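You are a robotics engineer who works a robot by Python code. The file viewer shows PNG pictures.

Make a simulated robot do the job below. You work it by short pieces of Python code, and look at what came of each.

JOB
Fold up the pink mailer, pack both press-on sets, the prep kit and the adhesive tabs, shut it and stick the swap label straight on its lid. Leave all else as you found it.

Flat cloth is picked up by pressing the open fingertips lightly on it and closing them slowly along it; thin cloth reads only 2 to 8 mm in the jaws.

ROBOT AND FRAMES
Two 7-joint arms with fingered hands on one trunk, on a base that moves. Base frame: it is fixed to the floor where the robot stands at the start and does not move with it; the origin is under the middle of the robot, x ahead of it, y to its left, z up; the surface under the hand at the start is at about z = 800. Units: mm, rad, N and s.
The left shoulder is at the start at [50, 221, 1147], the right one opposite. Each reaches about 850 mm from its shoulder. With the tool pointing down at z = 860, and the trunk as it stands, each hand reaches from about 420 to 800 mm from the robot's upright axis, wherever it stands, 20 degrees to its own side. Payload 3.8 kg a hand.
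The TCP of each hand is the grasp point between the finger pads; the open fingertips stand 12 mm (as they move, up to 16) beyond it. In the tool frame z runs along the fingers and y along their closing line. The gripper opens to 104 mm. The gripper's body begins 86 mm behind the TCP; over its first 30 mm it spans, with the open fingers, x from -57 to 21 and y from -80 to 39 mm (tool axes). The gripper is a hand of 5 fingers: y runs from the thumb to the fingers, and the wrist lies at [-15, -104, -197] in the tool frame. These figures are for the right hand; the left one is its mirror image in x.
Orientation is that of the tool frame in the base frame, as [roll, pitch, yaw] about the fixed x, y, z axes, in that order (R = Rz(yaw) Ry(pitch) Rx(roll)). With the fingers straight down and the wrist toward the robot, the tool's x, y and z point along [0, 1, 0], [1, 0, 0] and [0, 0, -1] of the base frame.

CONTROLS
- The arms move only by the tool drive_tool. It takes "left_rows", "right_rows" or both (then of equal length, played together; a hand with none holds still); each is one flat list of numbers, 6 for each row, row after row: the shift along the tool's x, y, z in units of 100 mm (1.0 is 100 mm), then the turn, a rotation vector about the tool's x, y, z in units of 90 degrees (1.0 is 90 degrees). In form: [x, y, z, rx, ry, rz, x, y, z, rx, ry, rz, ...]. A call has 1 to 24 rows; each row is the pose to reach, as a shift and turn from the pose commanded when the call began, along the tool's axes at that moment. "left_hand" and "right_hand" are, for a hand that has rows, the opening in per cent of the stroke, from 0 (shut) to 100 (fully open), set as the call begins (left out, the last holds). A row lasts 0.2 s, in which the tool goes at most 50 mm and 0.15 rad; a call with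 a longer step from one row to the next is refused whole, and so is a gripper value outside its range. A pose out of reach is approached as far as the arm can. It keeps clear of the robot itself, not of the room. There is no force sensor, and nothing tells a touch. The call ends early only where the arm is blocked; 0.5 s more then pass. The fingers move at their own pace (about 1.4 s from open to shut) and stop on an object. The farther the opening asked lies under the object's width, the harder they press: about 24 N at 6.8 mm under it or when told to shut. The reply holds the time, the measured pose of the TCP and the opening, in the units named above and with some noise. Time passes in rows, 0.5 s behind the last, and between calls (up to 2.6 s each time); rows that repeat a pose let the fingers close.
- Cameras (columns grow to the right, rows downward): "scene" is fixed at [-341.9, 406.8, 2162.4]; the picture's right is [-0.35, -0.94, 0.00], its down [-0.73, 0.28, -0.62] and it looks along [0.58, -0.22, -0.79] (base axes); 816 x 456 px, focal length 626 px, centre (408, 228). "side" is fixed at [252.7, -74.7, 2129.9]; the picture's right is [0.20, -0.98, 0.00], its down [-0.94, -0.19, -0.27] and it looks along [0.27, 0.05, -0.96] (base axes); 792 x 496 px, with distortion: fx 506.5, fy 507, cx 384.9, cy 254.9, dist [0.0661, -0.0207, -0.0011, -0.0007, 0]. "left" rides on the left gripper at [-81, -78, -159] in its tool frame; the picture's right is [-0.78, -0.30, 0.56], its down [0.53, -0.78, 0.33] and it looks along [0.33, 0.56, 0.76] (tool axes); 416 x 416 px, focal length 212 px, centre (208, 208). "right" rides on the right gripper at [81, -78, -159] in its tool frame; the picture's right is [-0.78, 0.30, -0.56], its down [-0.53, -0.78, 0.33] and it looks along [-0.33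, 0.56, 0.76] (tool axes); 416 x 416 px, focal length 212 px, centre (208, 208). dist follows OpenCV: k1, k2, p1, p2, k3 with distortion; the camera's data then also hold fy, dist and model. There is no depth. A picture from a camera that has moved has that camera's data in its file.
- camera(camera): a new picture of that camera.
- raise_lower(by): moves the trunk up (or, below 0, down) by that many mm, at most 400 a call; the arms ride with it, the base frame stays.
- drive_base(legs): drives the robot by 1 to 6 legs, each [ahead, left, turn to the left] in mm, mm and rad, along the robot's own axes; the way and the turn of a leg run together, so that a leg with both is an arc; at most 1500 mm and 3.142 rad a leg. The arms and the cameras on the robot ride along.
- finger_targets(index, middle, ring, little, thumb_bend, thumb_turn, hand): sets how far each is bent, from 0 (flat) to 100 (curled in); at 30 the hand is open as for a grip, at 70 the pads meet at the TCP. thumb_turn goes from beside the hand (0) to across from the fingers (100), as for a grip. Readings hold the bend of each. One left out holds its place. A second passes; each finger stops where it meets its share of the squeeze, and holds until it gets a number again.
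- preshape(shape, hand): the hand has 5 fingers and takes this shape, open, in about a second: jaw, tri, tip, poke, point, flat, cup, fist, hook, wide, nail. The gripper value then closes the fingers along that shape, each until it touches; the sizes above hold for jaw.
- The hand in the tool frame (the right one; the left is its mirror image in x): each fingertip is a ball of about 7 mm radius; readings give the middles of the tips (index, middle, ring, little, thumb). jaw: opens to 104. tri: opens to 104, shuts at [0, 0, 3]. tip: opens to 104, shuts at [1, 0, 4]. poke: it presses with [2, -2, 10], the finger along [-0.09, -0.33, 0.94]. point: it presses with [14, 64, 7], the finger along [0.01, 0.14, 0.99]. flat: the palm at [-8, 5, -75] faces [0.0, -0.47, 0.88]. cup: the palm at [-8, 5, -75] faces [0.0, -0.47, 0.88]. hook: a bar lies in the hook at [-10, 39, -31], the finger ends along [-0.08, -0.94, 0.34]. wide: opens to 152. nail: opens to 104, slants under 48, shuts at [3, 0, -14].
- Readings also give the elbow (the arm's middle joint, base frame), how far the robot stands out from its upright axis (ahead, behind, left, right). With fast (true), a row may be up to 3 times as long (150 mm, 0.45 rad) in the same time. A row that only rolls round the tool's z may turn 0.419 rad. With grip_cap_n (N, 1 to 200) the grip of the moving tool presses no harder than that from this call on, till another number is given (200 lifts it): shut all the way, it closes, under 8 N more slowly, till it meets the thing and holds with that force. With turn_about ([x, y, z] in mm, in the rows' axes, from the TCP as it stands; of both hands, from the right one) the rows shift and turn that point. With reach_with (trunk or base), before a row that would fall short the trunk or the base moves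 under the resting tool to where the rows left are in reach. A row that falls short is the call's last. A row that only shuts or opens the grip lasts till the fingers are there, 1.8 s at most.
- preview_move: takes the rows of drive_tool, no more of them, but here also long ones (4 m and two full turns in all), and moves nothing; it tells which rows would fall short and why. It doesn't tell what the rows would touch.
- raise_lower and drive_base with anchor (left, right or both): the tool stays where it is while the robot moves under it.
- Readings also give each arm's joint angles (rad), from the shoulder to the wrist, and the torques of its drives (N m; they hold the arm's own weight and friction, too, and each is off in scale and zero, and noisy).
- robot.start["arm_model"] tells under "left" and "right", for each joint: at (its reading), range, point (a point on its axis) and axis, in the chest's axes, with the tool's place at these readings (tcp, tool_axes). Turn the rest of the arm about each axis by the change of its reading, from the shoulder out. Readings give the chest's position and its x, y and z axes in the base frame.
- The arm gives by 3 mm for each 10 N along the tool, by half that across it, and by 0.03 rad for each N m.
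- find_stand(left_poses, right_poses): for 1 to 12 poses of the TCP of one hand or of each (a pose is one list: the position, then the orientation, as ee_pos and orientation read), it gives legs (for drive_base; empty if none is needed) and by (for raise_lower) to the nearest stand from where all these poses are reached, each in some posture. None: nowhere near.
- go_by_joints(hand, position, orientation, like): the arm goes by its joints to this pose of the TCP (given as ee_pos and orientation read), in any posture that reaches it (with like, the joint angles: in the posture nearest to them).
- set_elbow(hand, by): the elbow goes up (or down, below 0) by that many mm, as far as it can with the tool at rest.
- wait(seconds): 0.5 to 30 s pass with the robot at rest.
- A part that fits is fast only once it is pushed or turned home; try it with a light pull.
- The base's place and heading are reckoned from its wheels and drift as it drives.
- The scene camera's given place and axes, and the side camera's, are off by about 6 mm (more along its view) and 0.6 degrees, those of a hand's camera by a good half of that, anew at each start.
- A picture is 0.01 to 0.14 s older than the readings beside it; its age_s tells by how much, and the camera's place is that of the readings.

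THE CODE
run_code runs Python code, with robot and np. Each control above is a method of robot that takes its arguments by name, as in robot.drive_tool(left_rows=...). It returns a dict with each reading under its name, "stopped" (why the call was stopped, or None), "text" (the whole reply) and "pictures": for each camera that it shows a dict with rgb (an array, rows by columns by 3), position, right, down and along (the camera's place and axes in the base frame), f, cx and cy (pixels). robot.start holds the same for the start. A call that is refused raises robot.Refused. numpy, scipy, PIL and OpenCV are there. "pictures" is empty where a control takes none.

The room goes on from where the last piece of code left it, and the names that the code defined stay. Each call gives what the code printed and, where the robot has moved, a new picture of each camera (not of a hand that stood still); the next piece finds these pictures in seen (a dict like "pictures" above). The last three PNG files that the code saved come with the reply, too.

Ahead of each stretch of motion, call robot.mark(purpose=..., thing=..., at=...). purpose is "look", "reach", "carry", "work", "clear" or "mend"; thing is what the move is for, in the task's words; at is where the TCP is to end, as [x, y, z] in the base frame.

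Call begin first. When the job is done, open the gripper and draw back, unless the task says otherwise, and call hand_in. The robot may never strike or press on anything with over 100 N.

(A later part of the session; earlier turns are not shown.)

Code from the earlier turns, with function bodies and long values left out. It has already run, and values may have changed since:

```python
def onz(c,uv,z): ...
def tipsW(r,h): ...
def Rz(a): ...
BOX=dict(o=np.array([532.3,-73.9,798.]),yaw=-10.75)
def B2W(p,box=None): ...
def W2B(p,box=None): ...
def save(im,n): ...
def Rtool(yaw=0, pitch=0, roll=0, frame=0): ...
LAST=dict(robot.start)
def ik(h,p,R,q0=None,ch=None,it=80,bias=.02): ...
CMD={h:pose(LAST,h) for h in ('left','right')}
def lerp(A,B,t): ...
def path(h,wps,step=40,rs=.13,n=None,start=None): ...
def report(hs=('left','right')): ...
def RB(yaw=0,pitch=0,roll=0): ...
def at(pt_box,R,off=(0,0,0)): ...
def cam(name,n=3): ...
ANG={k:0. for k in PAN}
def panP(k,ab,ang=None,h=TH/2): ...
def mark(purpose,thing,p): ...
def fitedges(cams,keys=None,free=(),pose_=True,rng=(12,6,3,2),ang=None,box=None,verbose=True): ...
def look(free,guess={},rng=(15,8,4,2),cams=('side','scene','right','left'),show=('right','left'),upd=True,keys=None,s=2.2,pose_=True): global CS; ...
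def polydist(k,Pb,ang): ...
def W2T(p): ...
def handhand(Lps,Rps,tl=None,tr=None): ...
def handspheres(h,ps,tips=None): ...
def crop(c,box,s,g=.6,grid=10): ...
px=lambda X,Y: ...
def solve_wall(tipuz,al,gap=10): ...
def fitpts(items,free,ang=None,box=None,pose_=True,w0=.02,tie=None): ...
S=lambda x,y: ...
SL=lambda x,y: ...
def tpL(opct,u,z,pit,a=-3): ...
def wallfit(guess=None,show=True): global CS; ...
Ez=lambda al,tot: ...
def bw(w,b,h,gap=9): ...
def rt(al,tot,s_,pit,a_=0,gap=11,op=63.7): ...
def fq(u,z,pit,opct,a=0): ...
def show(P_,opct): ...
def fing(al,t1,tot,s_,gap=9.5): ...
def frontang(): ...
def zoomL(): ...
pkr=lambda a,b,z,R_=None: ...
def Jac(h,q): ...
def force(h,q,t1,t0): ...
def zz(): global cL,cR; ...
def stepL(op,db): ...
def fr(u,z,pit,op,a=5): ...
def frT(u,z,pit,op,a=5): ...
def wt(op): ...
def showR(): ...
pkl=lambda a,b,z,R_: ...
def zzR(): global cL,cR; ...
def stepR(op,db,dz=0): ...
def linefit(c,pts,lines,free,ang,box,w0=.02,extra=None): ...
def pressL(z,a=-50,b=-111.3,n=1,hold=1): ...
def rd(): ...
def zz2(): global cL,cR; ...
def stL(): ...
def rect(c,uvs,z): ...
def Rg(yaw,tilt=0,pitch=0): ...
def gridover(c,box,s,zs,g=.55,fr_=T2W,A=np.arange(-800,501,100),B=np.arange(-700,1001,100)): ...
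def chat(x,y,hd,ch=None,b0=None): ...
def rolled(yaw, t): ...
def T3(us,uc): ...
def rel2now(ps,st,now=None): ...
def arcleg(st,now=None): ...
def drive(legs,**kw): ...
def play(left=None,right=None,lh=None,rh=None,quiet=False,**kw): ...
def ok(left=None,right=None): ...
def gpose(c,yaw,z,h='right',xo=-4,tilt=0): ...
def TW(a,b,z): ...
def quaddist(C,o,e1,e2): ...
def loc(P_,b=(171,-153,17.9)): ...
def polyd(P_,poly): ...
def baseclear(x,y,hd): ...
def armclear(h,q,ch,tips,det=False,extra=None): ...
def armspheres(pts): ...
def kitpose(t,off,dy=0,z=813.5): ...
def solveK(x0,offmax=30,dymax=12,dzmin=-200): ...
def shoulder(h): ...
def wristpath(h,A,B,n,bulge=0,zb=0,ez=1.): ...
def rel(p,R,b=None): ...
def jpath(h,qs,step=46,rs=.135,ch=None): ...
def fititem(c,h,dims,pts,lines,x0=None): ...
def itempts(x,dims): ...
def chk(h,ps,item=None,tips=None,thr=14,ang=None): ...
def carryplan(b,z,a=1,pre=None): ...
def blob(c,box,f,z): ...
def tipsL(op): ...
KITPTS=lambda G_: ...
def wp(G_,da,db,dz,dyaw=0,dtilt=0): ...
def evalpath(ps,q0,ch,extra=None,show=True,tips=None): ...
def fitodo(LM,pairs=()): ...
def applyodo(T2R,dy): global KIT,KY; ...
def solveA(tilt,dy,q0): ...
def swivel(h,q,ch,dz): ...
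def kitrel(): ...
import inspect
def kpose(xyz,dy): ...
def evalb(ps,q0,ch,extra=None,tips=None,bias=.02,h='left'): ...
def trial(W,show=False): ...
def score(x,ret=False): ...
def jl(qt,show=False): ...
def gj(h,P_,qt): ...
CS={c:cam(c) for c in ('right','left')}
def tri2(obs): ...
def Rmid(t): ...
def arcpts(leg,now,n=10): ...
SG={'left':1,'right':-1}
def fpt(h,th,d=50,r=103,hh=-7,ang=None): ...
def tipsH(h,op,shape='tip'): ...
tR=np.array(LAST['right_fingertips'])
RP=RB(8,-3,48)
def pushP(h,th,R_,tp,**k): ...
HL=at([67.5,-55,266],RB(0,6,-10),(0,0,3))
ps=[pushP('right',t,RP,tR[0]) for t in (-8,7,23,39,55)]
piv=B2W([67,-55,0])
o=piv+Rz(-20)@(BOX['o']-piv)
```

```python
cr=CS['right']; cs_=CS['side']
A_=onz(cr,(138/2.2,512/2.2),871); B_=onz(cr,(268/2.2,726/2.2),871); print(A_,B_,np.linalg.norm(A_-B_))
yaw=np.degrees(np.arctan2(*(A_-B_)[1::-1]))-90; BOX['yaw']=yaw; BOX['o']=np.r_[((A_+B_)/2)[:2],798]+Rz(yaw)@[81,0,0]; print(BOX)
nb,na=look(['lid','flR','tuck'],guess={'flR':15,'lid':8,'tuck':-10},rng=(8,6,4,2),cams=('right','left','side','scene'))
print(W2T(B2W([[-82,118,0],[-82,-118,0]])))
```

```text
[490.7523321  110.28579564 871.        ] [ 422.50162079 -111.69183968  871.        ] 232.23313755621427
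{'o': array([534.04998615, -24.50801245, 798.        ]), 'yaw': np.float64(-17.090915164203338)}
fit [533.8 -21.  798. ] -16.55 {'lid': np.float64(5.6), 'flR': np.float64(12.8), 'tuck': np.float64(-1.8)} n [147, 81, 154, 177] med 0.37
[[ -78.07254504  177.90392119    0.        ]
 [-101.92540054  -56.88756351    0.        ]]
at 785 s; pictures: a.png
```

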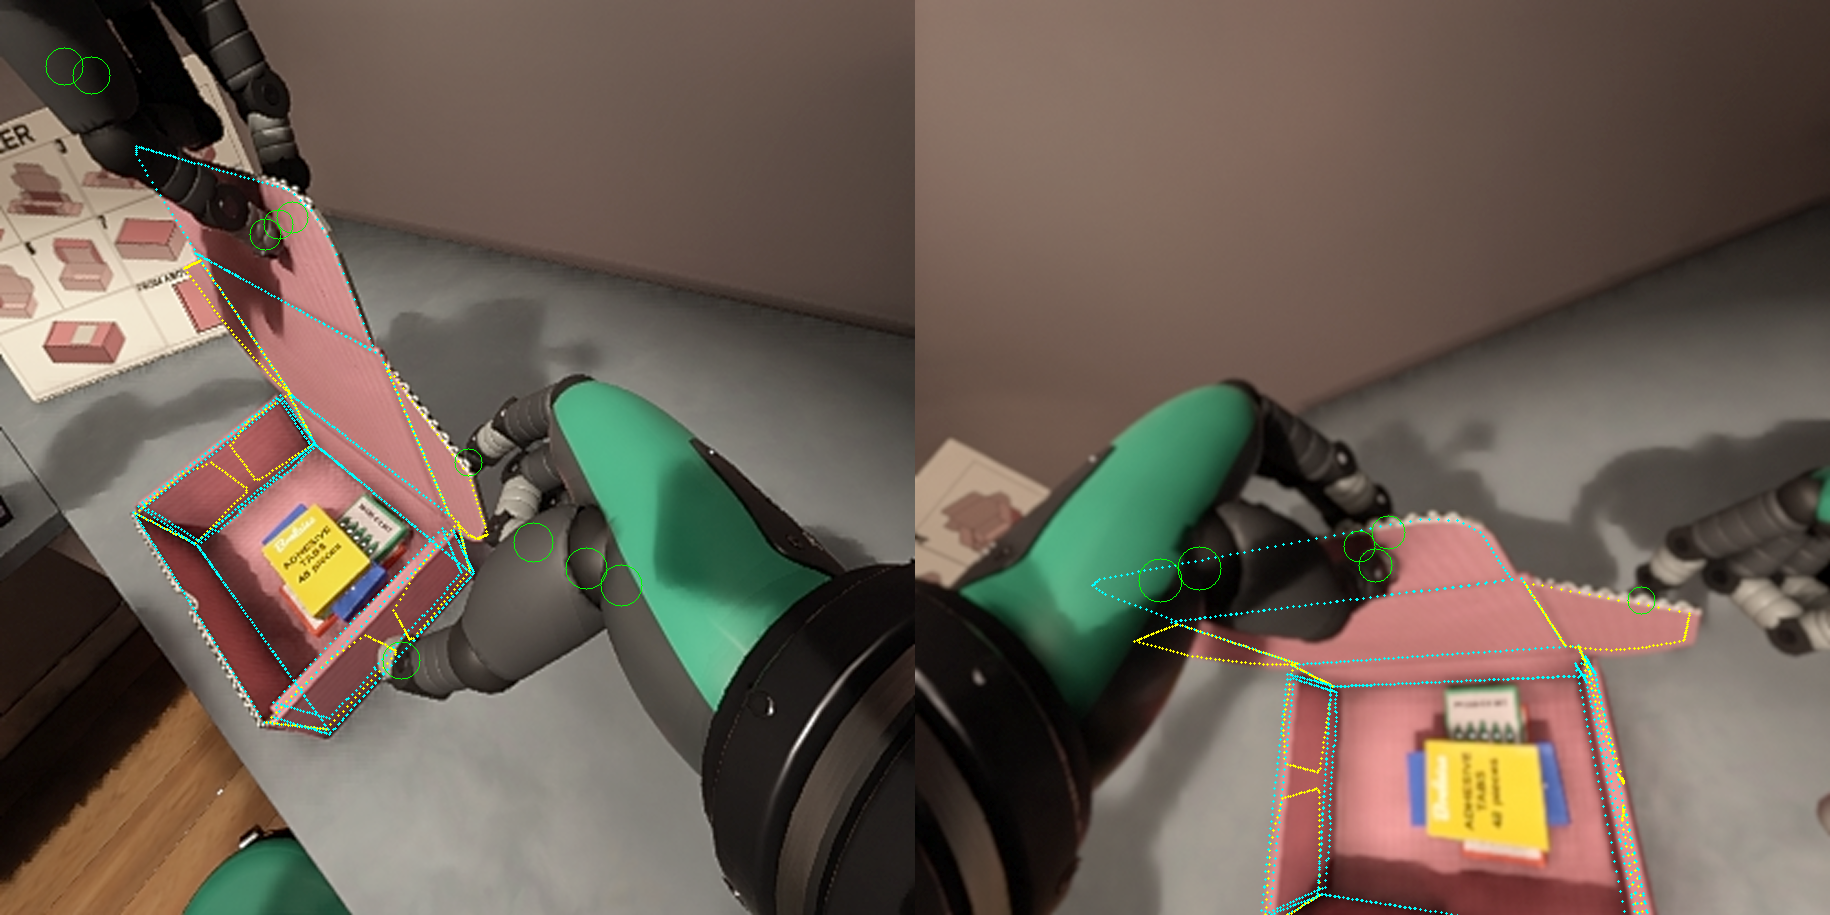

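```python
def wedge(h,psi,bc,zr,op,bx=None,ang=None,dn=0):
    # tuck wedged between thumb (front) and middle finger (behind); psi = hand yaw against the board
    bx=bx or BOX; s=SG[h]; L=op/2+7.5; Rw=Rtool(s*psi,0,0,bx['yaw'])
    mid=np.array([s*4.3,0,3.]); c=B2W(panP('tuck',[(290.7+zr,bc)],ang or ANG),bx)[0]
    return (c+Rz(bx['yaw'])@[dn,0,0]-Rw@mid,Rw)
def tips_tri(h,op):
    L=op/2+7.5; s=SG[h]; return np.array([[-8.8*s,L,4],[8.7*s,L-.5,3.5],[25*s,-7,-57],[36*s,-8,-62],[0,-L,2.6]])
print(W2B(tipsW(LAST,'left')).round(1),panP('tuck',[(340,-52)]),W2B(tipsW(LAST,'right'))[0],fpt('right',12.8,52,104))
for psi,zr in ((57,32),(57,38),(57,44),(50,36)):
    op=(15.7+8.7*np.sin(np.radians(psi)))/np.cos(np.radians(psi))-14.5
    Wd=wedge('left',psi,-58,zr,op); C,r_=handspheres('left',Wd,tips_tri('left',op)); d=polydist('tuck',W2B(C),ANG)-r_
    print(psi,zr,round(op),[(int(i),round(d[i],1)) for i in np.argsort(d)[:8]])
for yb,th in ((-16.5,13),(-8,35),(0,55),(0,100)):
    piv=B2W(panP('tuck',[(328,-58)]))[0]; piv[2]=798; bx={'o':piv+Rz(yb-BOX['yaw'])@(BOX['o']-piv),'yaw':yb}
    Wd=wedge('left',57,-58,38,28,bx); Pp=(B2W(fpt('right',th,54,110),bx)-RP@tR[0],RP)
    print(yb,th,bx['o'].round(0),handhand([Wd],[Pp],tips_tri('left',28),tR),ik('left',*Wd,bias=0)[0].round(2))
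```

```text
[[ 93.7 -65.6 269. ]
 [ 92.2 -49.7 263.8]
 [ 64.6 -27.9 327.8]
 [ 61.  -16.4 331.5]
 [ 81.5 -58.8 266.4]] [[ 87.73743306 -52.         266.0701924 ]] [  82.34703365 -154.28327441  172.9019353 ] [  80.71344956 -159.94692213  177.00760627]
57 32 28 [(39, np.float64(-2.4)), (23, np.float64(-1.3)), (38, np.float64(-1.0)), (24, np.float64(-0.5)), (40, np.float64(-0.5)), (25, np.float64(0.3)), (43, np.float64(5.9)), (26, np.float64(7.1))]
57 38 28 [(39, np.float64(-2.4)), (23, np.float64(-1.3)), (38, np.float64(-1.0)), (24, np.float64(-0.5)), (25, np.float64(0.6)), (40, np.float64(4.6)), (43, np.float64(6.1)), (26, np.float64(11.9))]
57 44 28 [(39, np.float64(-2.4)), (23, np.float64(-1.3)), (38, np.float64(-1.0)), (24, np.float64(-0.5)), (25, np.float64(3.3)), (43, np.float64(7.9)), (40, np.float64(10.1)), (18, np.float64(13.6))]
50 36 20 [(23, np.float64(-1.3)), (39, np.float64(-1.2)), (38, np.float64(-0.9)), (24, np.float64(0.6)), (25, np.float64(2.5)), (43, np.float64(3.6)), (40, np.float64(3.9)), (26, np.float64(12.4))]
-16.5 13 [534. -21. 798.] 94 [ 1.86 -0.19 -1.43  0.85  0.95 -1.82  1.6 ]
-8 35 [523. -32. 798.] 91 [ 1.87 -0.28 -1.43  0.68  0.94 -1.86  1.66]
0 55 [514. -43. 798.] 86 [ 1.9  -0.38 -1.46  0.43  0.96 -1.87  1.69]
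0 100 [514. -43. 798.] 64 [ 1.9  -0.38 -1.46  0.43  0.96 -1.87  1.69]
at 785 s; pictures: none, as the robot has not moved
```

```python
Wd=wedge('left',50,-60,36,22,dn=-2); ps=path('left',[Wd],rs=.14); print(len(ps),W2B(Wd[0])); ok(ps,None)
mark('mend','pink mailer lid',Wd)
r=play(left=ps,lh=23,grip_cap_n=200); print(LAST['left_fingertips'])
nb,na=look(['lid','flR','tuck'],rng=(8,6,4,2),cams=('right','left','side','scene'))
```

```text
5 [ 88.37668007 -62.76398672 255.78631833]
every row is in reach
["left joints allow a turn about the tool's z of: [2.269, -0.349]"]
left box [ 89.2 -64.1 255.2] err(box ax) [ 0.8 -1.4 -0.6] rot [ 0.1 -0.2  0.1] open 22.8 q [ 1.87 -0.12 -1.47  0.97  1.   -1.76  1.56] tq [16.07, 2.02, 2.86, 1.06, -0.79, -0.15, 0.31]
   tips box [[108.0, -54.9, 251.1], [96.0, -44.5, 251.4], [64.6, -53.5, 307.9], [55.6, -48.8, 319.0], [77.1, -79.7, 252.0]] bend [61.0, 60.0, 94.0, 97.0, 61.0, 100.0]
[[-8.5, 19.1, 4.2], [7.4, 19.4, 3.9], [25.7, -7.4, -52.7], [35.6, -9.6, -63.8], [-0.7, -19.7, 3.1]]
fit [533.6 -16.7 798. ] -18.5 {'lid': np.float64(5.2), 'flR': np.float64(6.5), 'tuck': np.float64(-4.4)} n [151, 53, 142, 161] med 0.44
at 787 s; pictures: scene, right, left, side, a.png
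```

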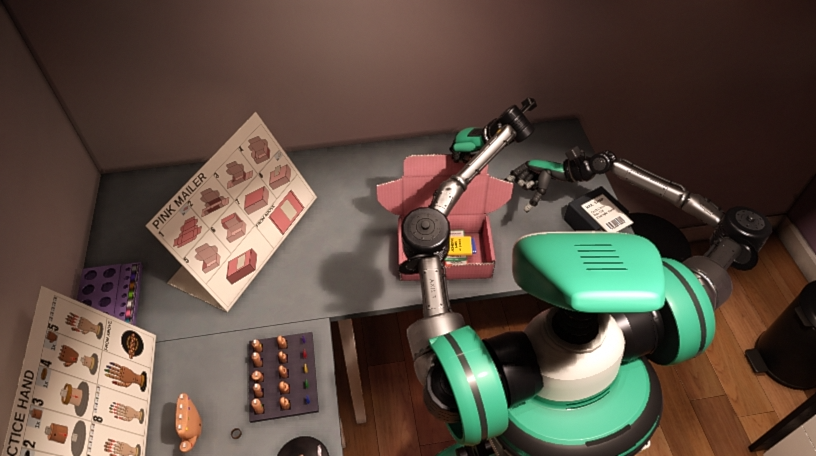

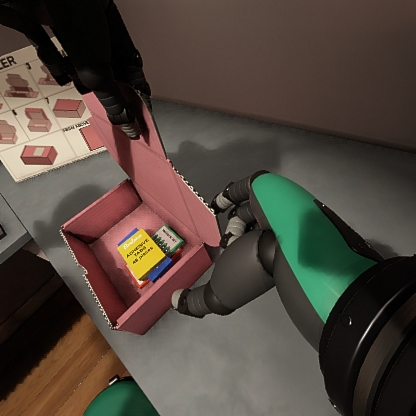

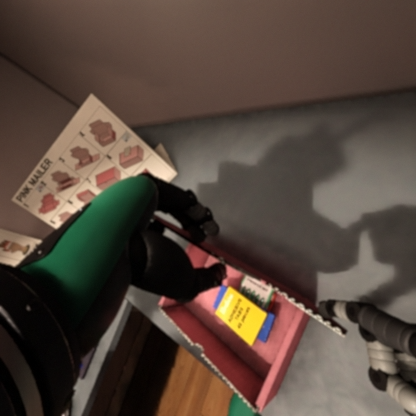

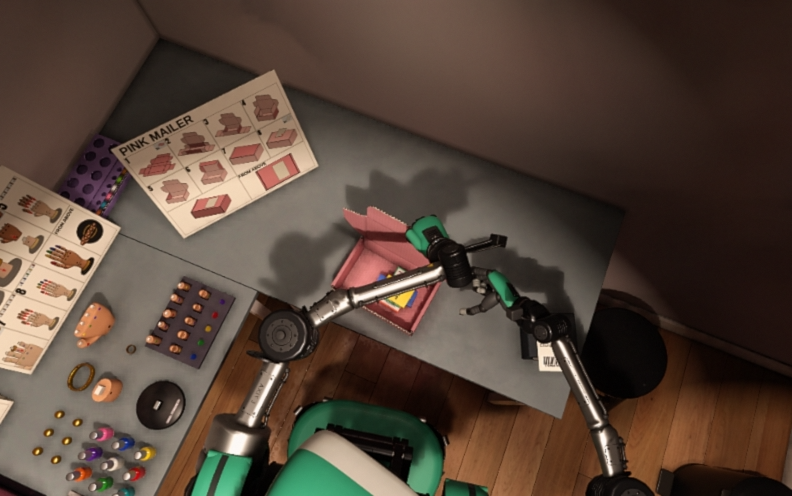

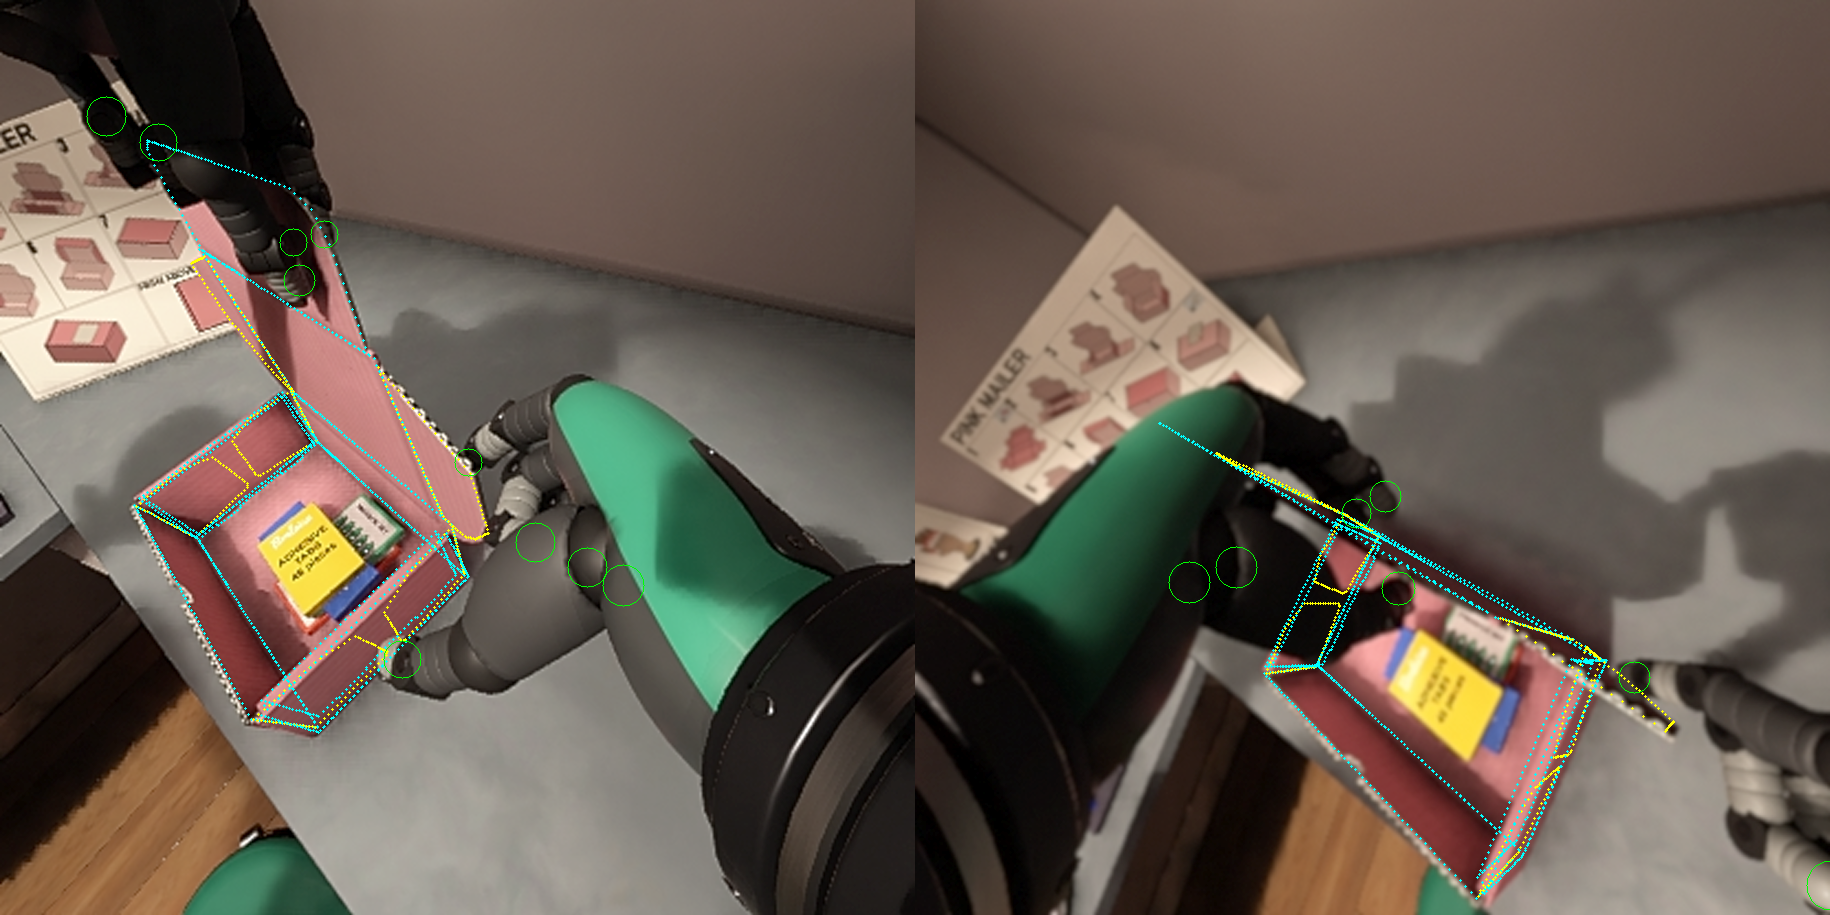

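```python
piv=B2W([86.5,-62,0]); BX0={'o':BOX['o'].copy(),'yaw':BOX['yaw']}
def bxrot(dy): return {'o':piv+Rz(dy)@(BX0['o']-piv),'yaw':BX0['yaw']+dy}
def rotP(P_,dy): return (piv+Rz(dy)@(P_[0]-piv),Rz(dy)@P_[1])
Wd0=CMD['left']; RP2=Rtool(0,-3,48,0)
psL=[];psR=[]
for i,(dl,db,th) in enumerate(((6,1,8),(10,4,14),(11,5,26),(11,5,38),(11,5,50))):
    psL.append(rotP(Wd0,dl)); Ri=lerp((np.zeros(3),RP),(np.zeros(3),RP2),(i+1)/5)[1]
    psR.append((B2W(fpt('right',th,53,108),bxrot(db))-Ri@tR[0]+[2,0,2],Ri))
print(handhand(psL,psR),[np.round(p[0]-CMD['right'][0]).tolist() for p in psR]); ok(psL,psR)
mark('work','pink mailer lid flap',psR[-1])
r=play(left=psL,right=psR)
BOX.update(bxrot(5))
nb,na=look(['lid','flR','tuck'],guess={'flR':45},rng=(12,8,6,4,2),cams=('right','left','side','scene'))
```

```text
82 [[-4.0, -3.0, 10.0], [-4.0, -2.0, 10.0], [-13.0, 4.0, 10.0], [-22.0, 12.0, 10.0], [-30.0, 22.0, 11.0]]
every row is in reach
["left joints allow a turn about the tool's z of: [2.443, -0.175]", "right joints allow a turn about the tool's z of: [2.967, -0.175]"]
left box [ 92.8 -63.5 255.6] err(box ax) [ 0.6 -0.7 -0.2] rot [ 0.3  0.2 -0.5] open 23.4 q [ 1.94 -0.22 -1.57  0.8   1.12 -1.8   1.67] tq [17.53, 3.07, 3.36, -0.38, -0.97, 0.28, 0.63]
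   tips box [[109.2, -50.4, 251.4], [95.5, -41.5, 251.4], [67.5, -58.6, 310.4], [58.4, -54.1, 318.0], [80.5, -80.3, 252.2]] bend [61.0, 59.0, 95.0, 96.0, 61.0, 100.0]
right box [  17.4 -168.3  187.4] err(box ax) [-0.6  0.2 -0.5] rot [ 0.  -0.1 -0.2] open 75.0 q [ 1.34  1.36 -1.27  2.1   1.63 -0.57  0.92] tq [8.27, 1.74, 9.21, 1.82, 0.5, 0.84, -0.17]
   tips box [[59.0, -148.7, 183.4], [28.4, -207.8, 212.5], [32.2, -225.2, 205.6], [34.3, -236.8, 201.7], [-26.3, -183.1, 187.0]] bend [40.0, 93.0, 95.0, 96.0, 42.0, 99.0]
fit [520.9 -14.5 798. ] -15.5 {'lid': np.float64(4.2), 'flR': np.float64(39.5), 'tuck': np.float64(-12.8)} n [82, 29, 142, 115] med 0.48
at 790 s; pictures: scene, right, left, side, a.png
```

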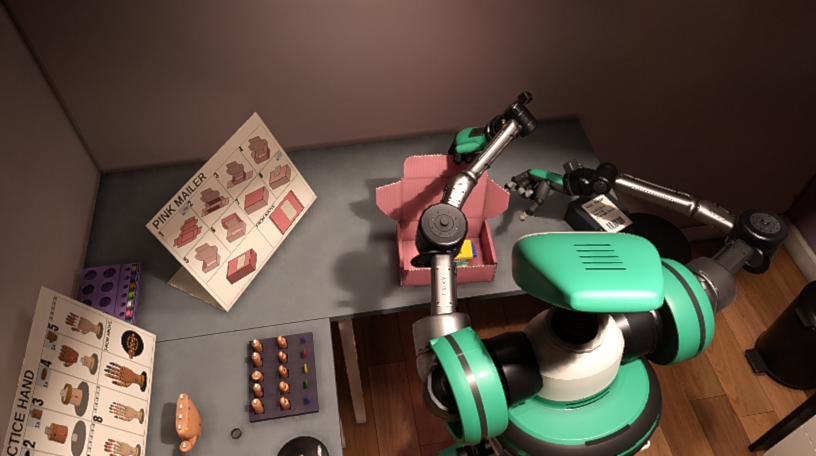

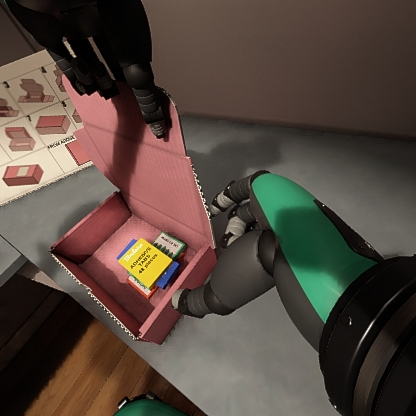

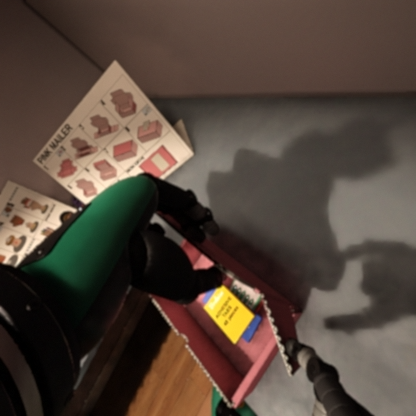

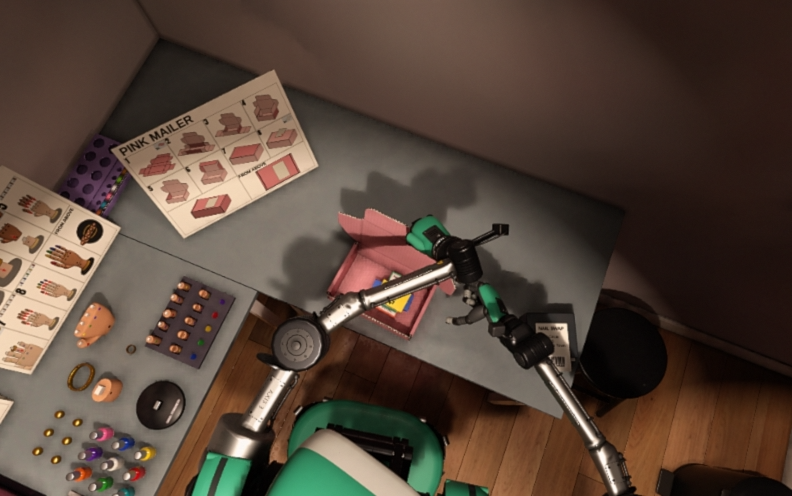

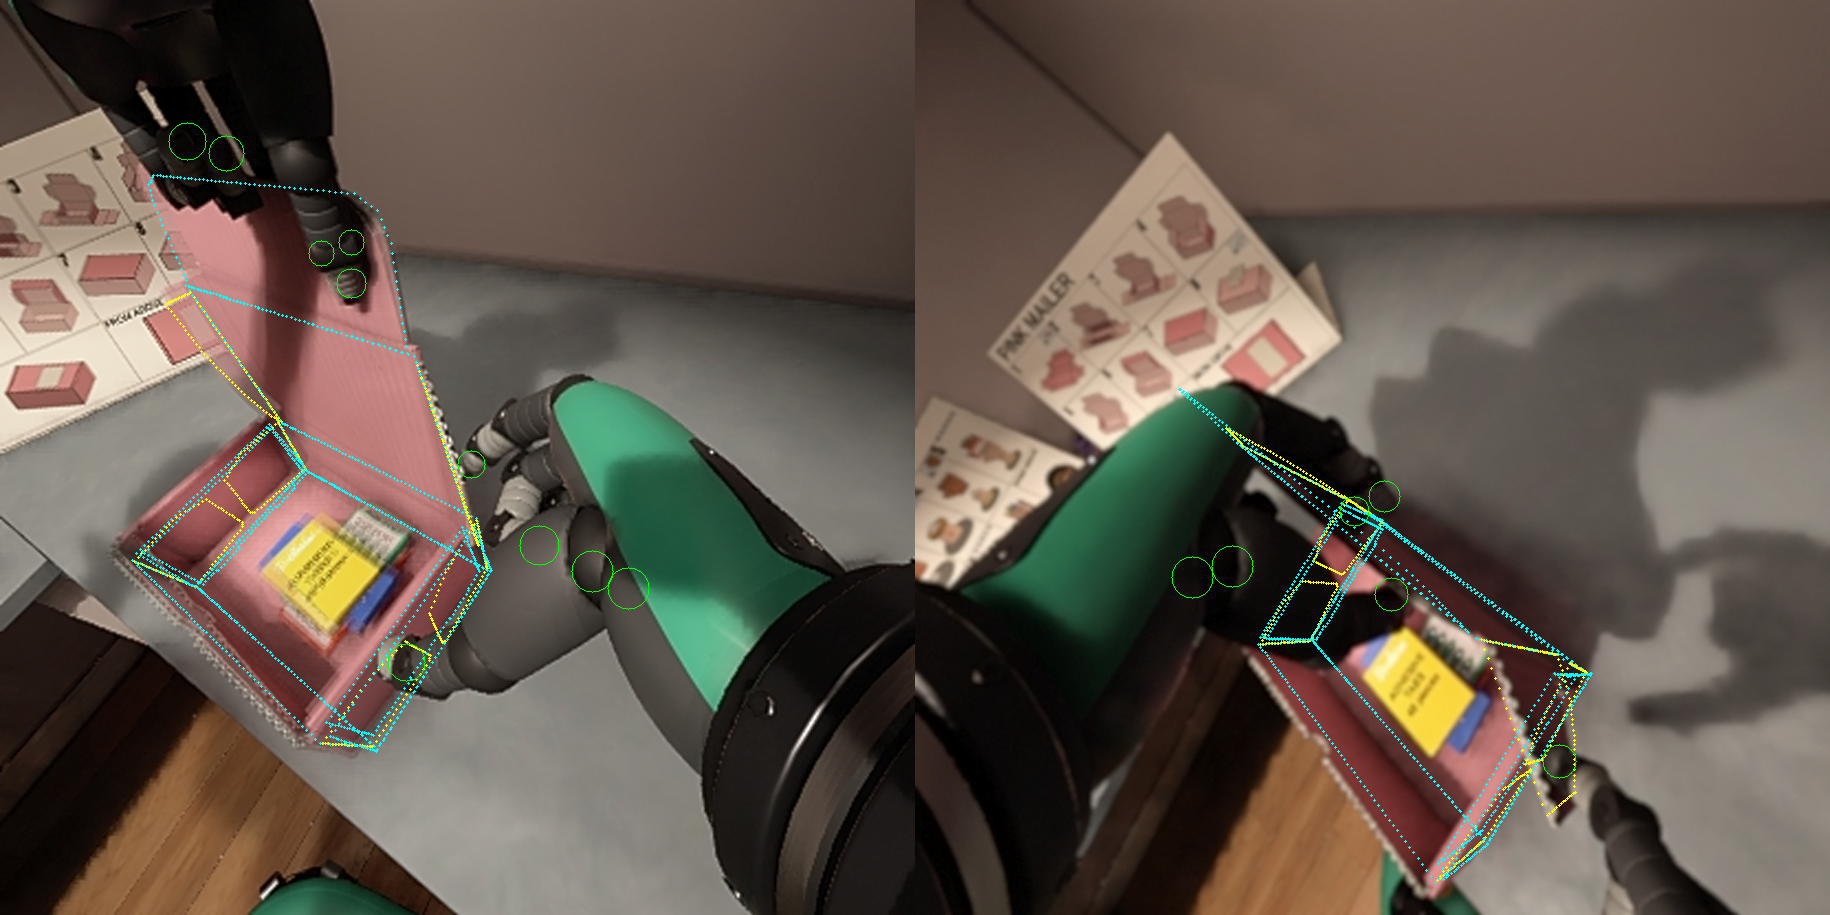

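```python
CS={c:cam(c) for c in ('side','scene','right','left')}
cr=CS['right']
save(np.hstack([crop(cr,(30,170,240,380),4.3,g=.7,grid=20),crop(CS['scene'],(370,140,530,300),903/160,g=.8,grid=20)[:903]]),'b.png')
BOX['o']=BOX['o']+[-10,4,0]
nb,na=look(['lid','flR','tuck'],guess={'lid':0},rng=(8,6,4,2),cams=('right','left','side','scene'))
print(W2T(B2W([[-74,118,0],[-74,-118,0]])))
```

```text
fit [513.9  -8.9 798. ] -17.09 {'lid': np.float64(-1.6), 'flR': np.float64(38.1), 'tuck': np.float64(-0.6)} n [90, 44, 157, 129] med 0.46
[[ -90.66149772  185.85977308    0.        ]
 [-116.72793879  -48.69627704    0.        ]]
at 790 s; pictures: b.png, a.png
```

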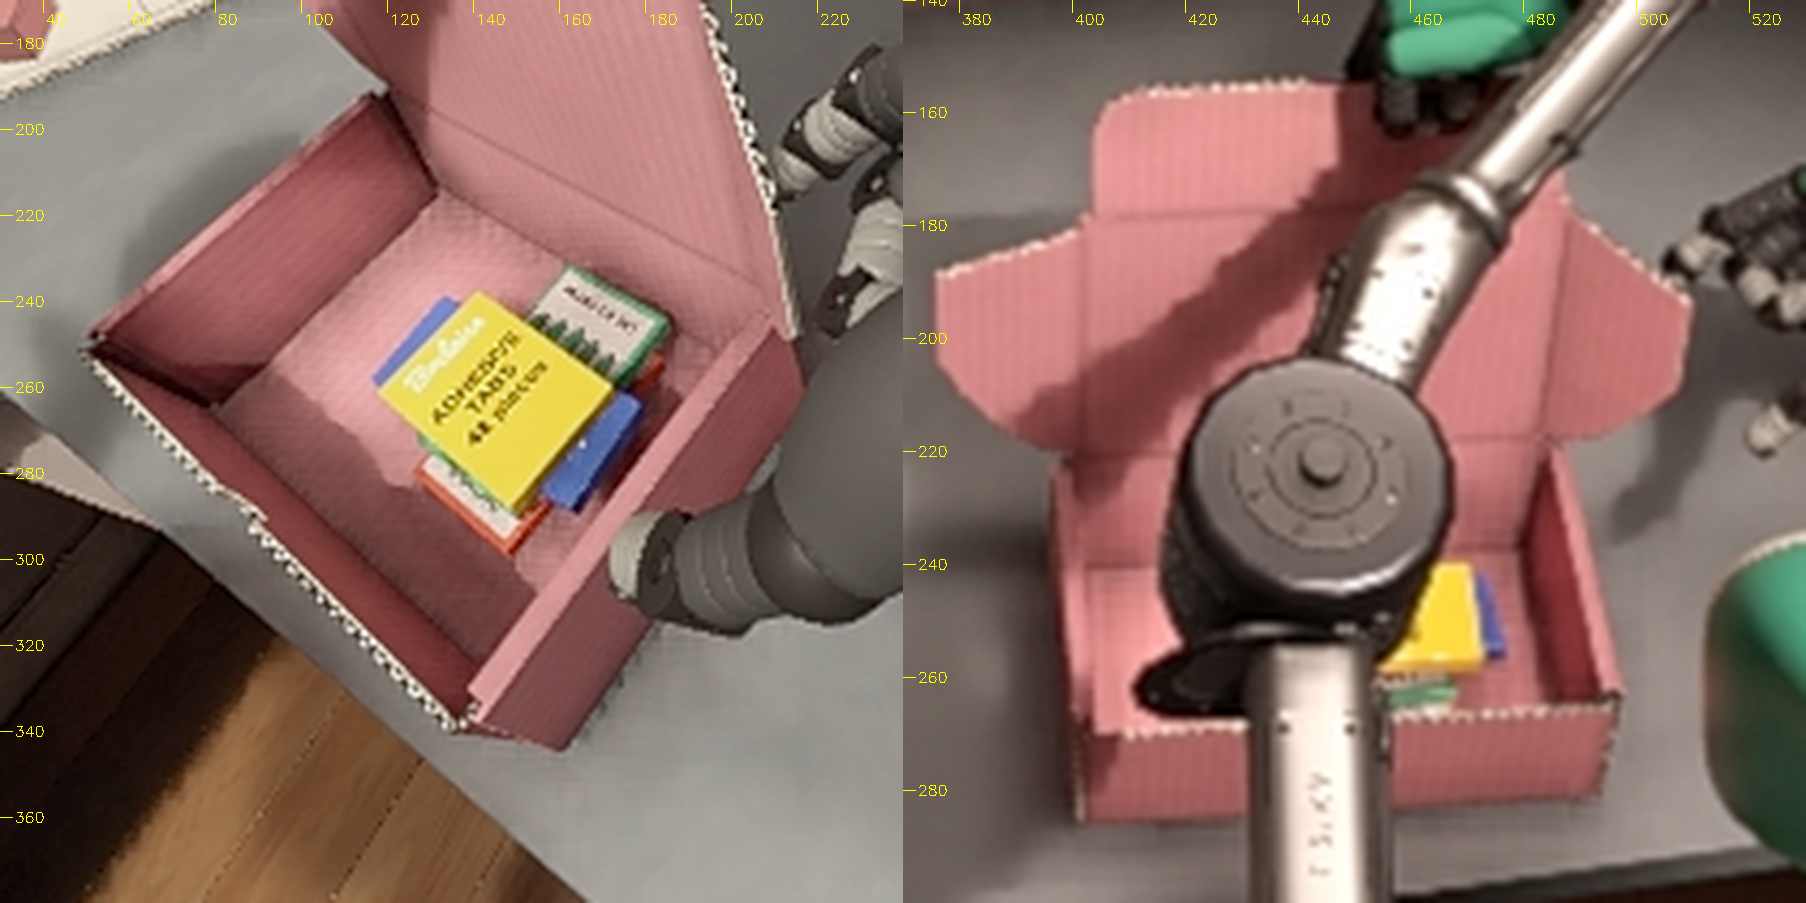

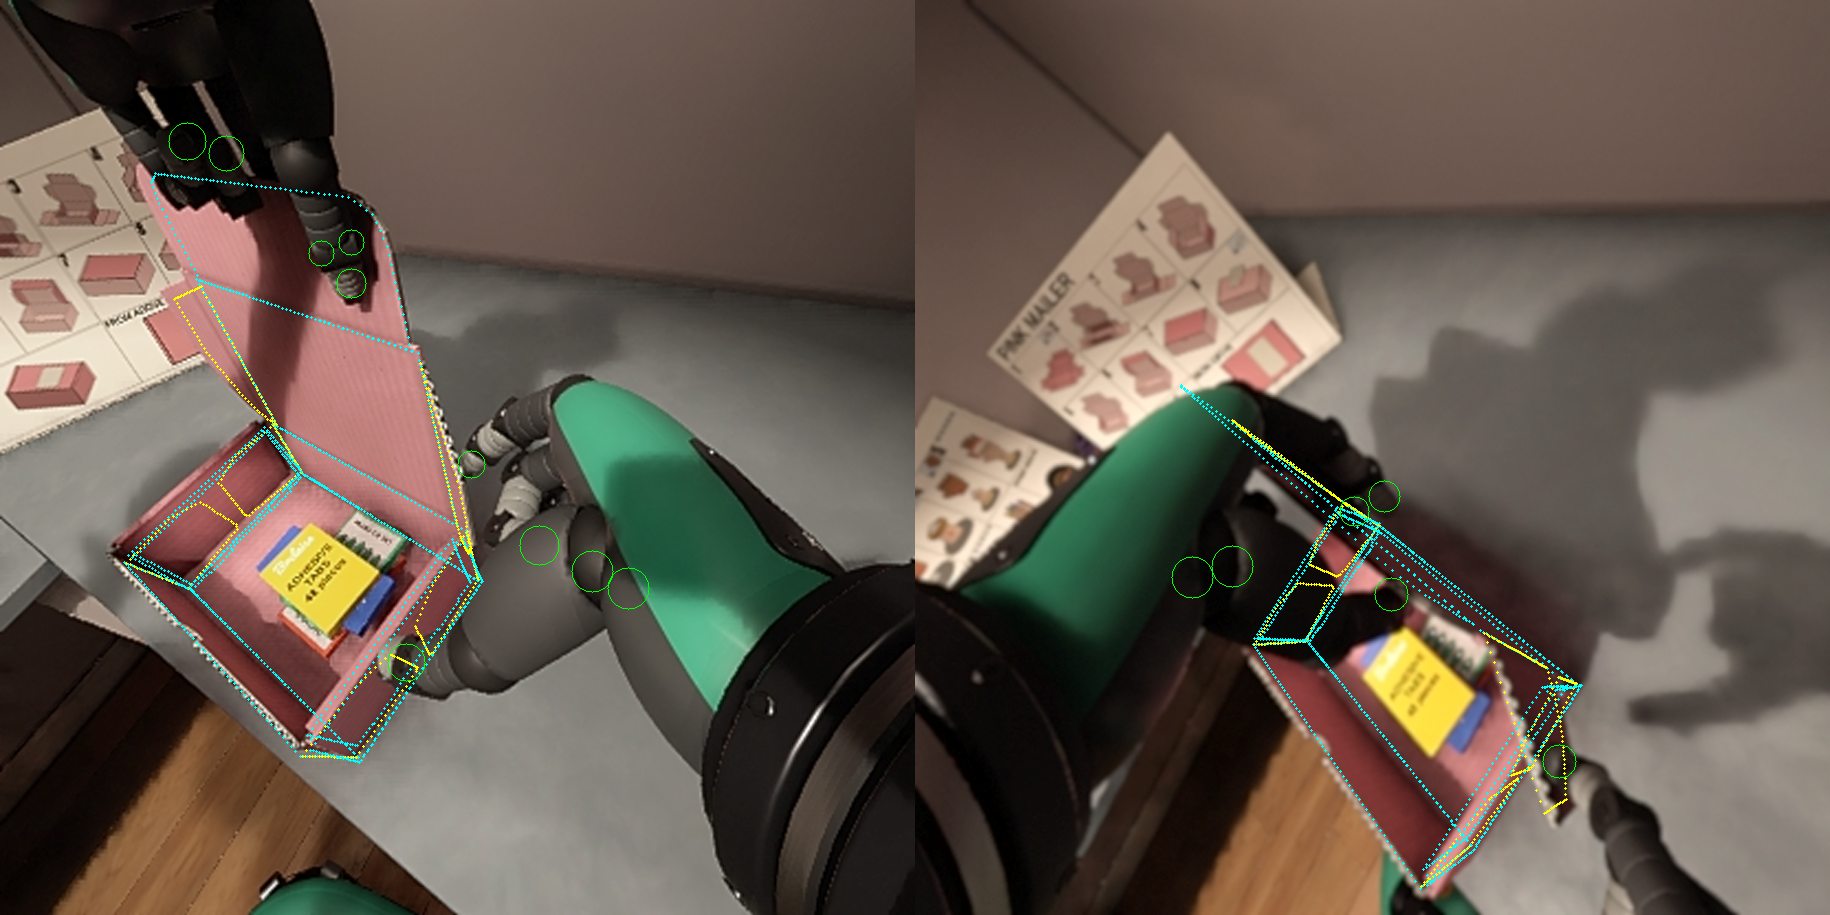

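```python
print(W2B(tipsW(LAST,'right'))[0],fpt('right',38,53,108),[fpt('right',t,d,108).round(0) for t,d in ((55,47),(70,43),(85,41),(98,41))])
e=W2B(tipsW(LAST,'right'))[0]-fpt('right',38,50,108); print(e)
Wd1=(CMD['left'][0]+[0,0,-3.5],CMD['left'][1])
psR=[(B2W(fpt('right',t,d,108))-RP2@tR[0],RP2) for t,d in ((44,49),(57,46),(70,43),(83,42),(95,42))]; psL=[Wd1]*5
print(handhand(psL,psR),[np.round(p[0]-CMD['right'][0]).tolist() for p in psR]); ok(psL,psR)
r=play(left=psL,right=psR)
nb,na=look(['lid','flR','tuck'],guess={'flR':85},rng=(12,8,6,4,2),cams=('right','left','side','scene'))
```

```text
[  76.43585619 -151.68417233  183.38831066] [  72.17779348 -154.09751252  183.64837025] [array([  65., -141.,  185.]), array([  61., -130.,  185.]), array([  59., -119.,  186.]), array([  57., -110.,  186.])]
[2.43062738 0.04930793 0.00795457]
55 [[-5.0, 6.0, 0.0], [-8.0, 17.0, 1.0], [-8.0, 27.0, 1.0], [-8.0, 37.0, 2.0], [-8.0, 45.0, 2.0]]
every row is in reach
["left joints allow a turn about the tool's z of: [2.443, -0.175]", "right joints allow a turn about the tool's z of: [1.396, -0.175]"]
left box [111.9 -68.4 253.5] err(box ax) [ 0.2 -1.8  1.2] rot [ 0.1  0.  -0.4] open 22.7 q [ 1.93 -0.22 -1.58  0.8   1.12 -1.79  1.68] tq [16.15, 2.02, 3.41, 0.37, -0.4, -0.03, 0.41]
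   tips box [[128.6, -55.8, 249.3], [113.5, -47.2, 249.0], [86.5, -62.9, 308.2], [77.5, -58.1, 315.8], [106.3, -85.9, 251.0]] bend [61.0, 61.0, 95.0, 96.0, 62.0, 99.0]
right box [  15.1 -129.9  191.2] err(box ax) [ 0.8 -0.5  1.2] rot [ 0.  -0.  -0.1] open 74.4 q [ 1.35  1.27 -1.28  2.15  1.4  -0.6   1.17] tq [9.23, 2.14, 9.41, 1.3, 0.17, 1.29, -0.12]
   tips box [[53.5, -113.5, 187.1], [25.2, -169.6, 216.4], [28.6, -187.1, 209.4], [30.5, -198.7, 205.5], [-29.0, -143.7, 190.8]] bend [42.0, 93.0, 95.0, 96.0, 42.0, 99.0]
fit [501.2 -15.7 798. ] -12.64 {'lid': np.float64(-1.6), 'flR': np.float64(99.3), 'tuck': np.float64(1.9)} n [26, 59, 100, 94] med 0.55
at 791 s; pictures: scene, right, side, a.png
```

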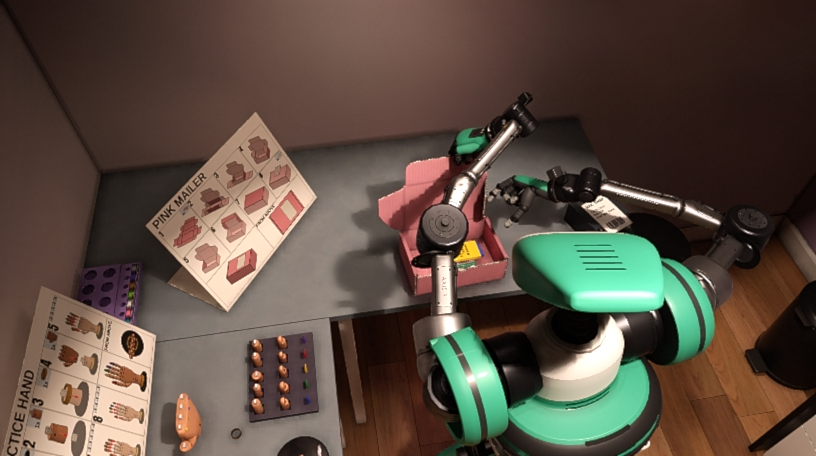

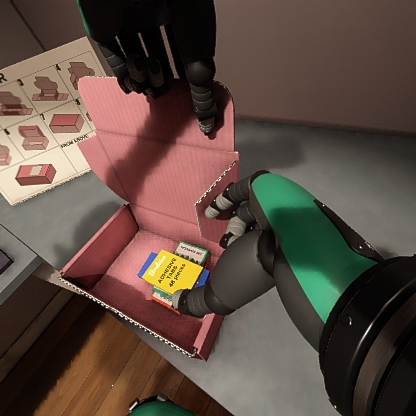

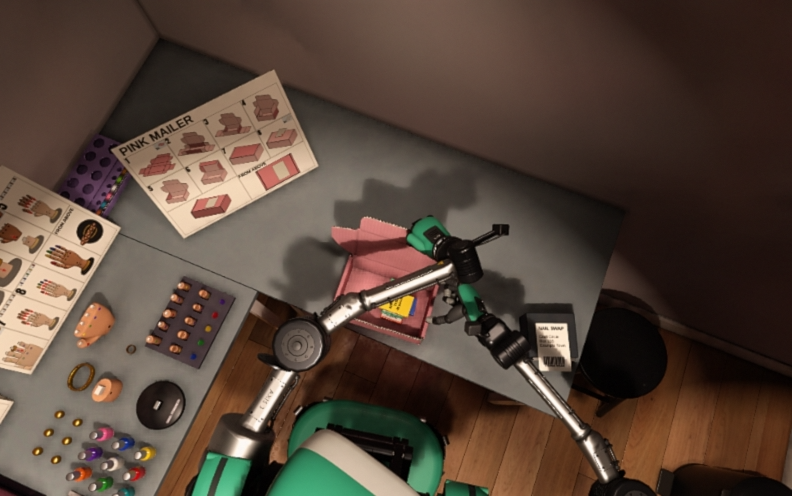

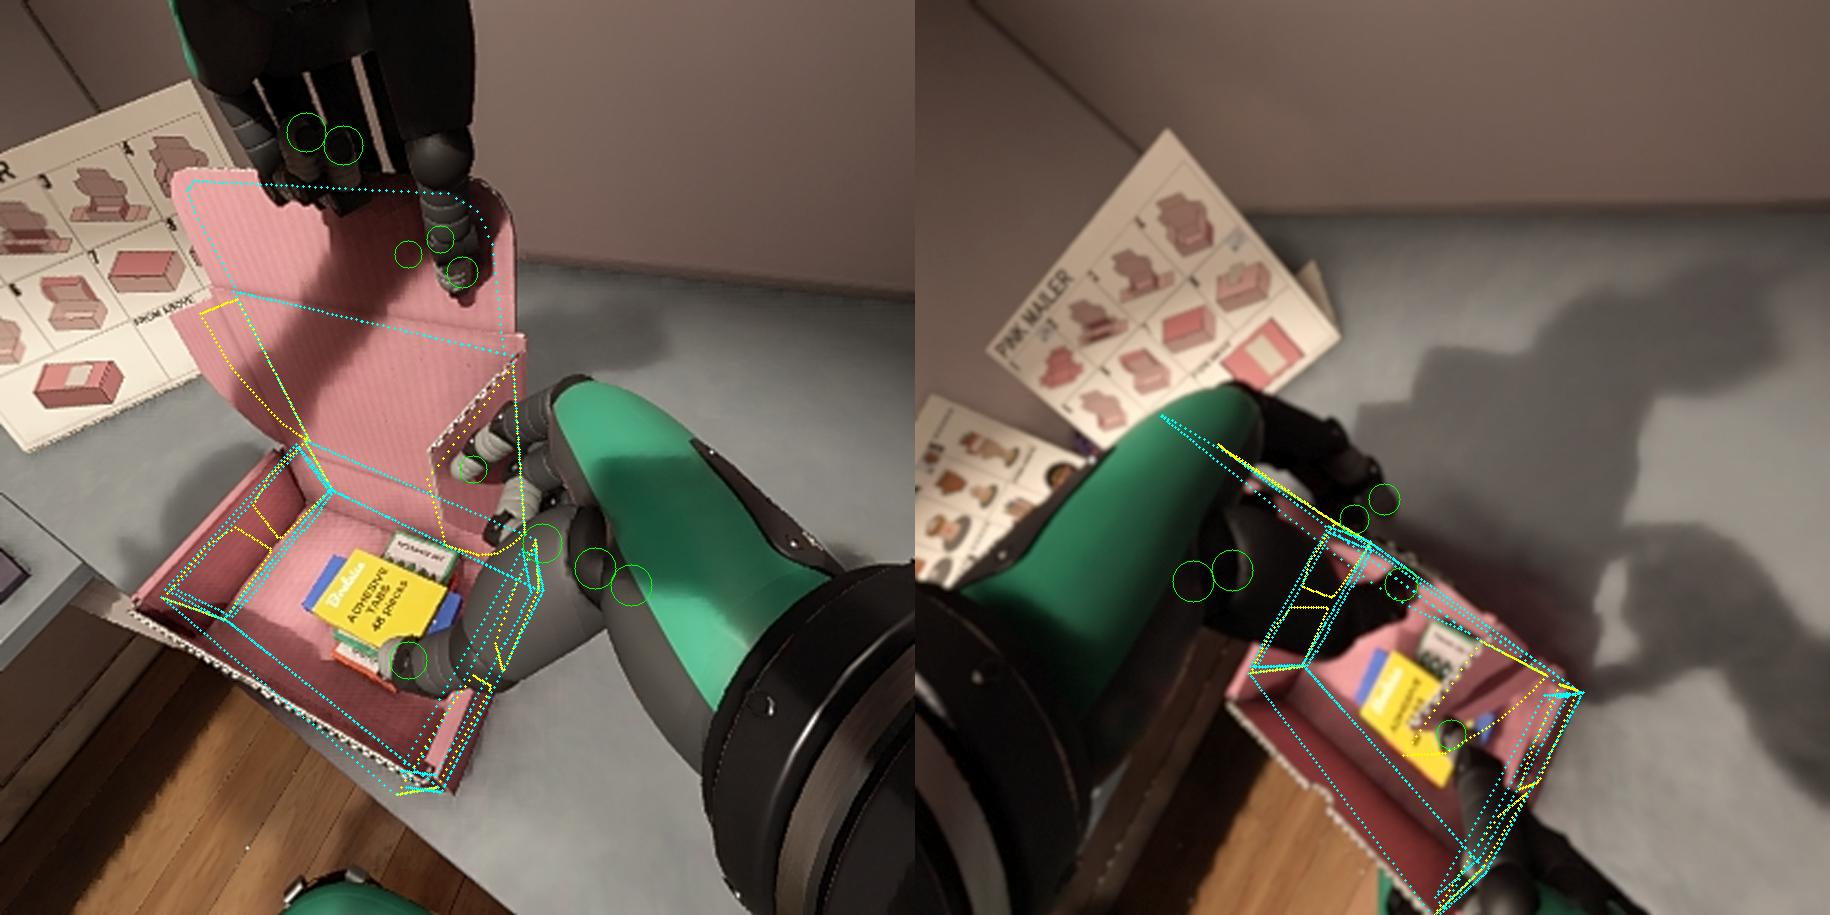

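```python
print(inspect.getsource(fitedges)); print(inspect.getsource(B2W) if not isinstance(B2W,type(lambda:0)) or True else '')
CS={c:cam(c) for c in ('side','scene','right','left')}
save(np.hstack([crop(CS['right'],(40,60,260,380),3.2,g=.7,grid=20),crop(CS['scene'],(370,145,520,305),6.4,g=.8,grid=20)]),'a.png')
save(np.hstack([crop(CS['side'],(315,205,455,355),7,g=.8,grid=10),crop(CS['left'],(130,216,310,416),5.25,g=.6,grid=20)]),'b.png')
```

```text
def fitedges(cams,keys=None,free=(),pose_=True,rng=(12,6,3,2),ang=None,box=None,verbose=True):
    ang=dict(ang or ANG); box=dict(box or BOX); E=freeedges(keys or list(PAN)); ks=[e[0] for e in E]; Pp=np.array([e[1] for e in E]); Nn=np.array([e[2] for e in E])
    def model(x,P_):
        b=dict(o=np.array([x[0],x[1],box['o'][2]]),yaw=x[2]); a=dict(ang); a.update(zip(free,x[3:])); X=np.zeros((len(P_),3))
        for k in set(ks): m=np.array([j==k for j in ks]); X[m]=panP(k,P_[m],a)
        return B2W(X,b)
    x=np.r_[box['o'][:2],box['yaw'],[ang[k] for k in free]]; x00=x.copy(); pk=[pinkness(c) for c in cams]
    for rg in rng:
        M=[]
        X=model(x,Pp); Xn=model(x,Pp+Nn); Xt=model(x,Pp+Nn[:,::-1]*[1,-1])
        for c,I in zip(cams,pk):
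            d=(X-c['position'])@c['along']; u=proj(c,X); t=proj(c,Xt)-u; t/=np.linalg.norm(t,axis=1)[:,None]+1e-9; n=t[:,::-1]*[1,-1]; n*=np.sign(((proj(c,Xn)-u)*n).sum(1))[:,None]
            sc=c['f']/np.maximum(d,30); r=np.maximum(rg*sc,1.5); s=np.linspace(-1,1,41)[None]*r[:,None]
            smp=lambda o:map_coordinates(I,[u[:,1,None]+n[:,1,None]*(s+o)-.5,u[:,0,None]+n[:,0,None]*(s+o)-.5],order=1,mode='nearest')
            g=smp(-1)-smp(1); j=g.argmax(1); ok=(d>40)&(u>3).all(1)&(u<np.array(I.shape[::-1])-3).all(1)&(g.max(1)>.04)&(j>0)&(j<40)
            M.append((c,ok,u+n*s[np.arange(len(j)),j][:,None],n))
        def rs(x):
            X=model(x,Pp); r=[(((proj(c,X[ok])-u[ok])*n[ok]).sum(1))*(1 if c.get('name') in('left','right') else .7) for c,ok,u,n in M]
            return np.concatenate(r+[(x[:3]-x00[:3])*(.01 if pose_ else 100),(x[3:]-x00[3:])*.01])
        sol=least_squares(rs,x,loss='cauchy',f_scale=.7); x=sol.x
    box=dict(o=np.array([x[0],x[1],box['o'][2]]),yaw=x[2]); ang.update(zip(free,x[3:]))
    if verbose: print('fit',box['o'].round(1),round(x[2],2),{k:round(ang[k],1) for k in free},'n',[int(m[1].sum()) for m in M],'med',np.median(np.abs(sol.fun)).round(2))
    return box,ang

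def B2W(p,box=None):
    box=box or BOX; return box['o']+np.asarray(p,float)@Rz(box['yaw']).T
at 791 s; pictures: a.png, b.png
```

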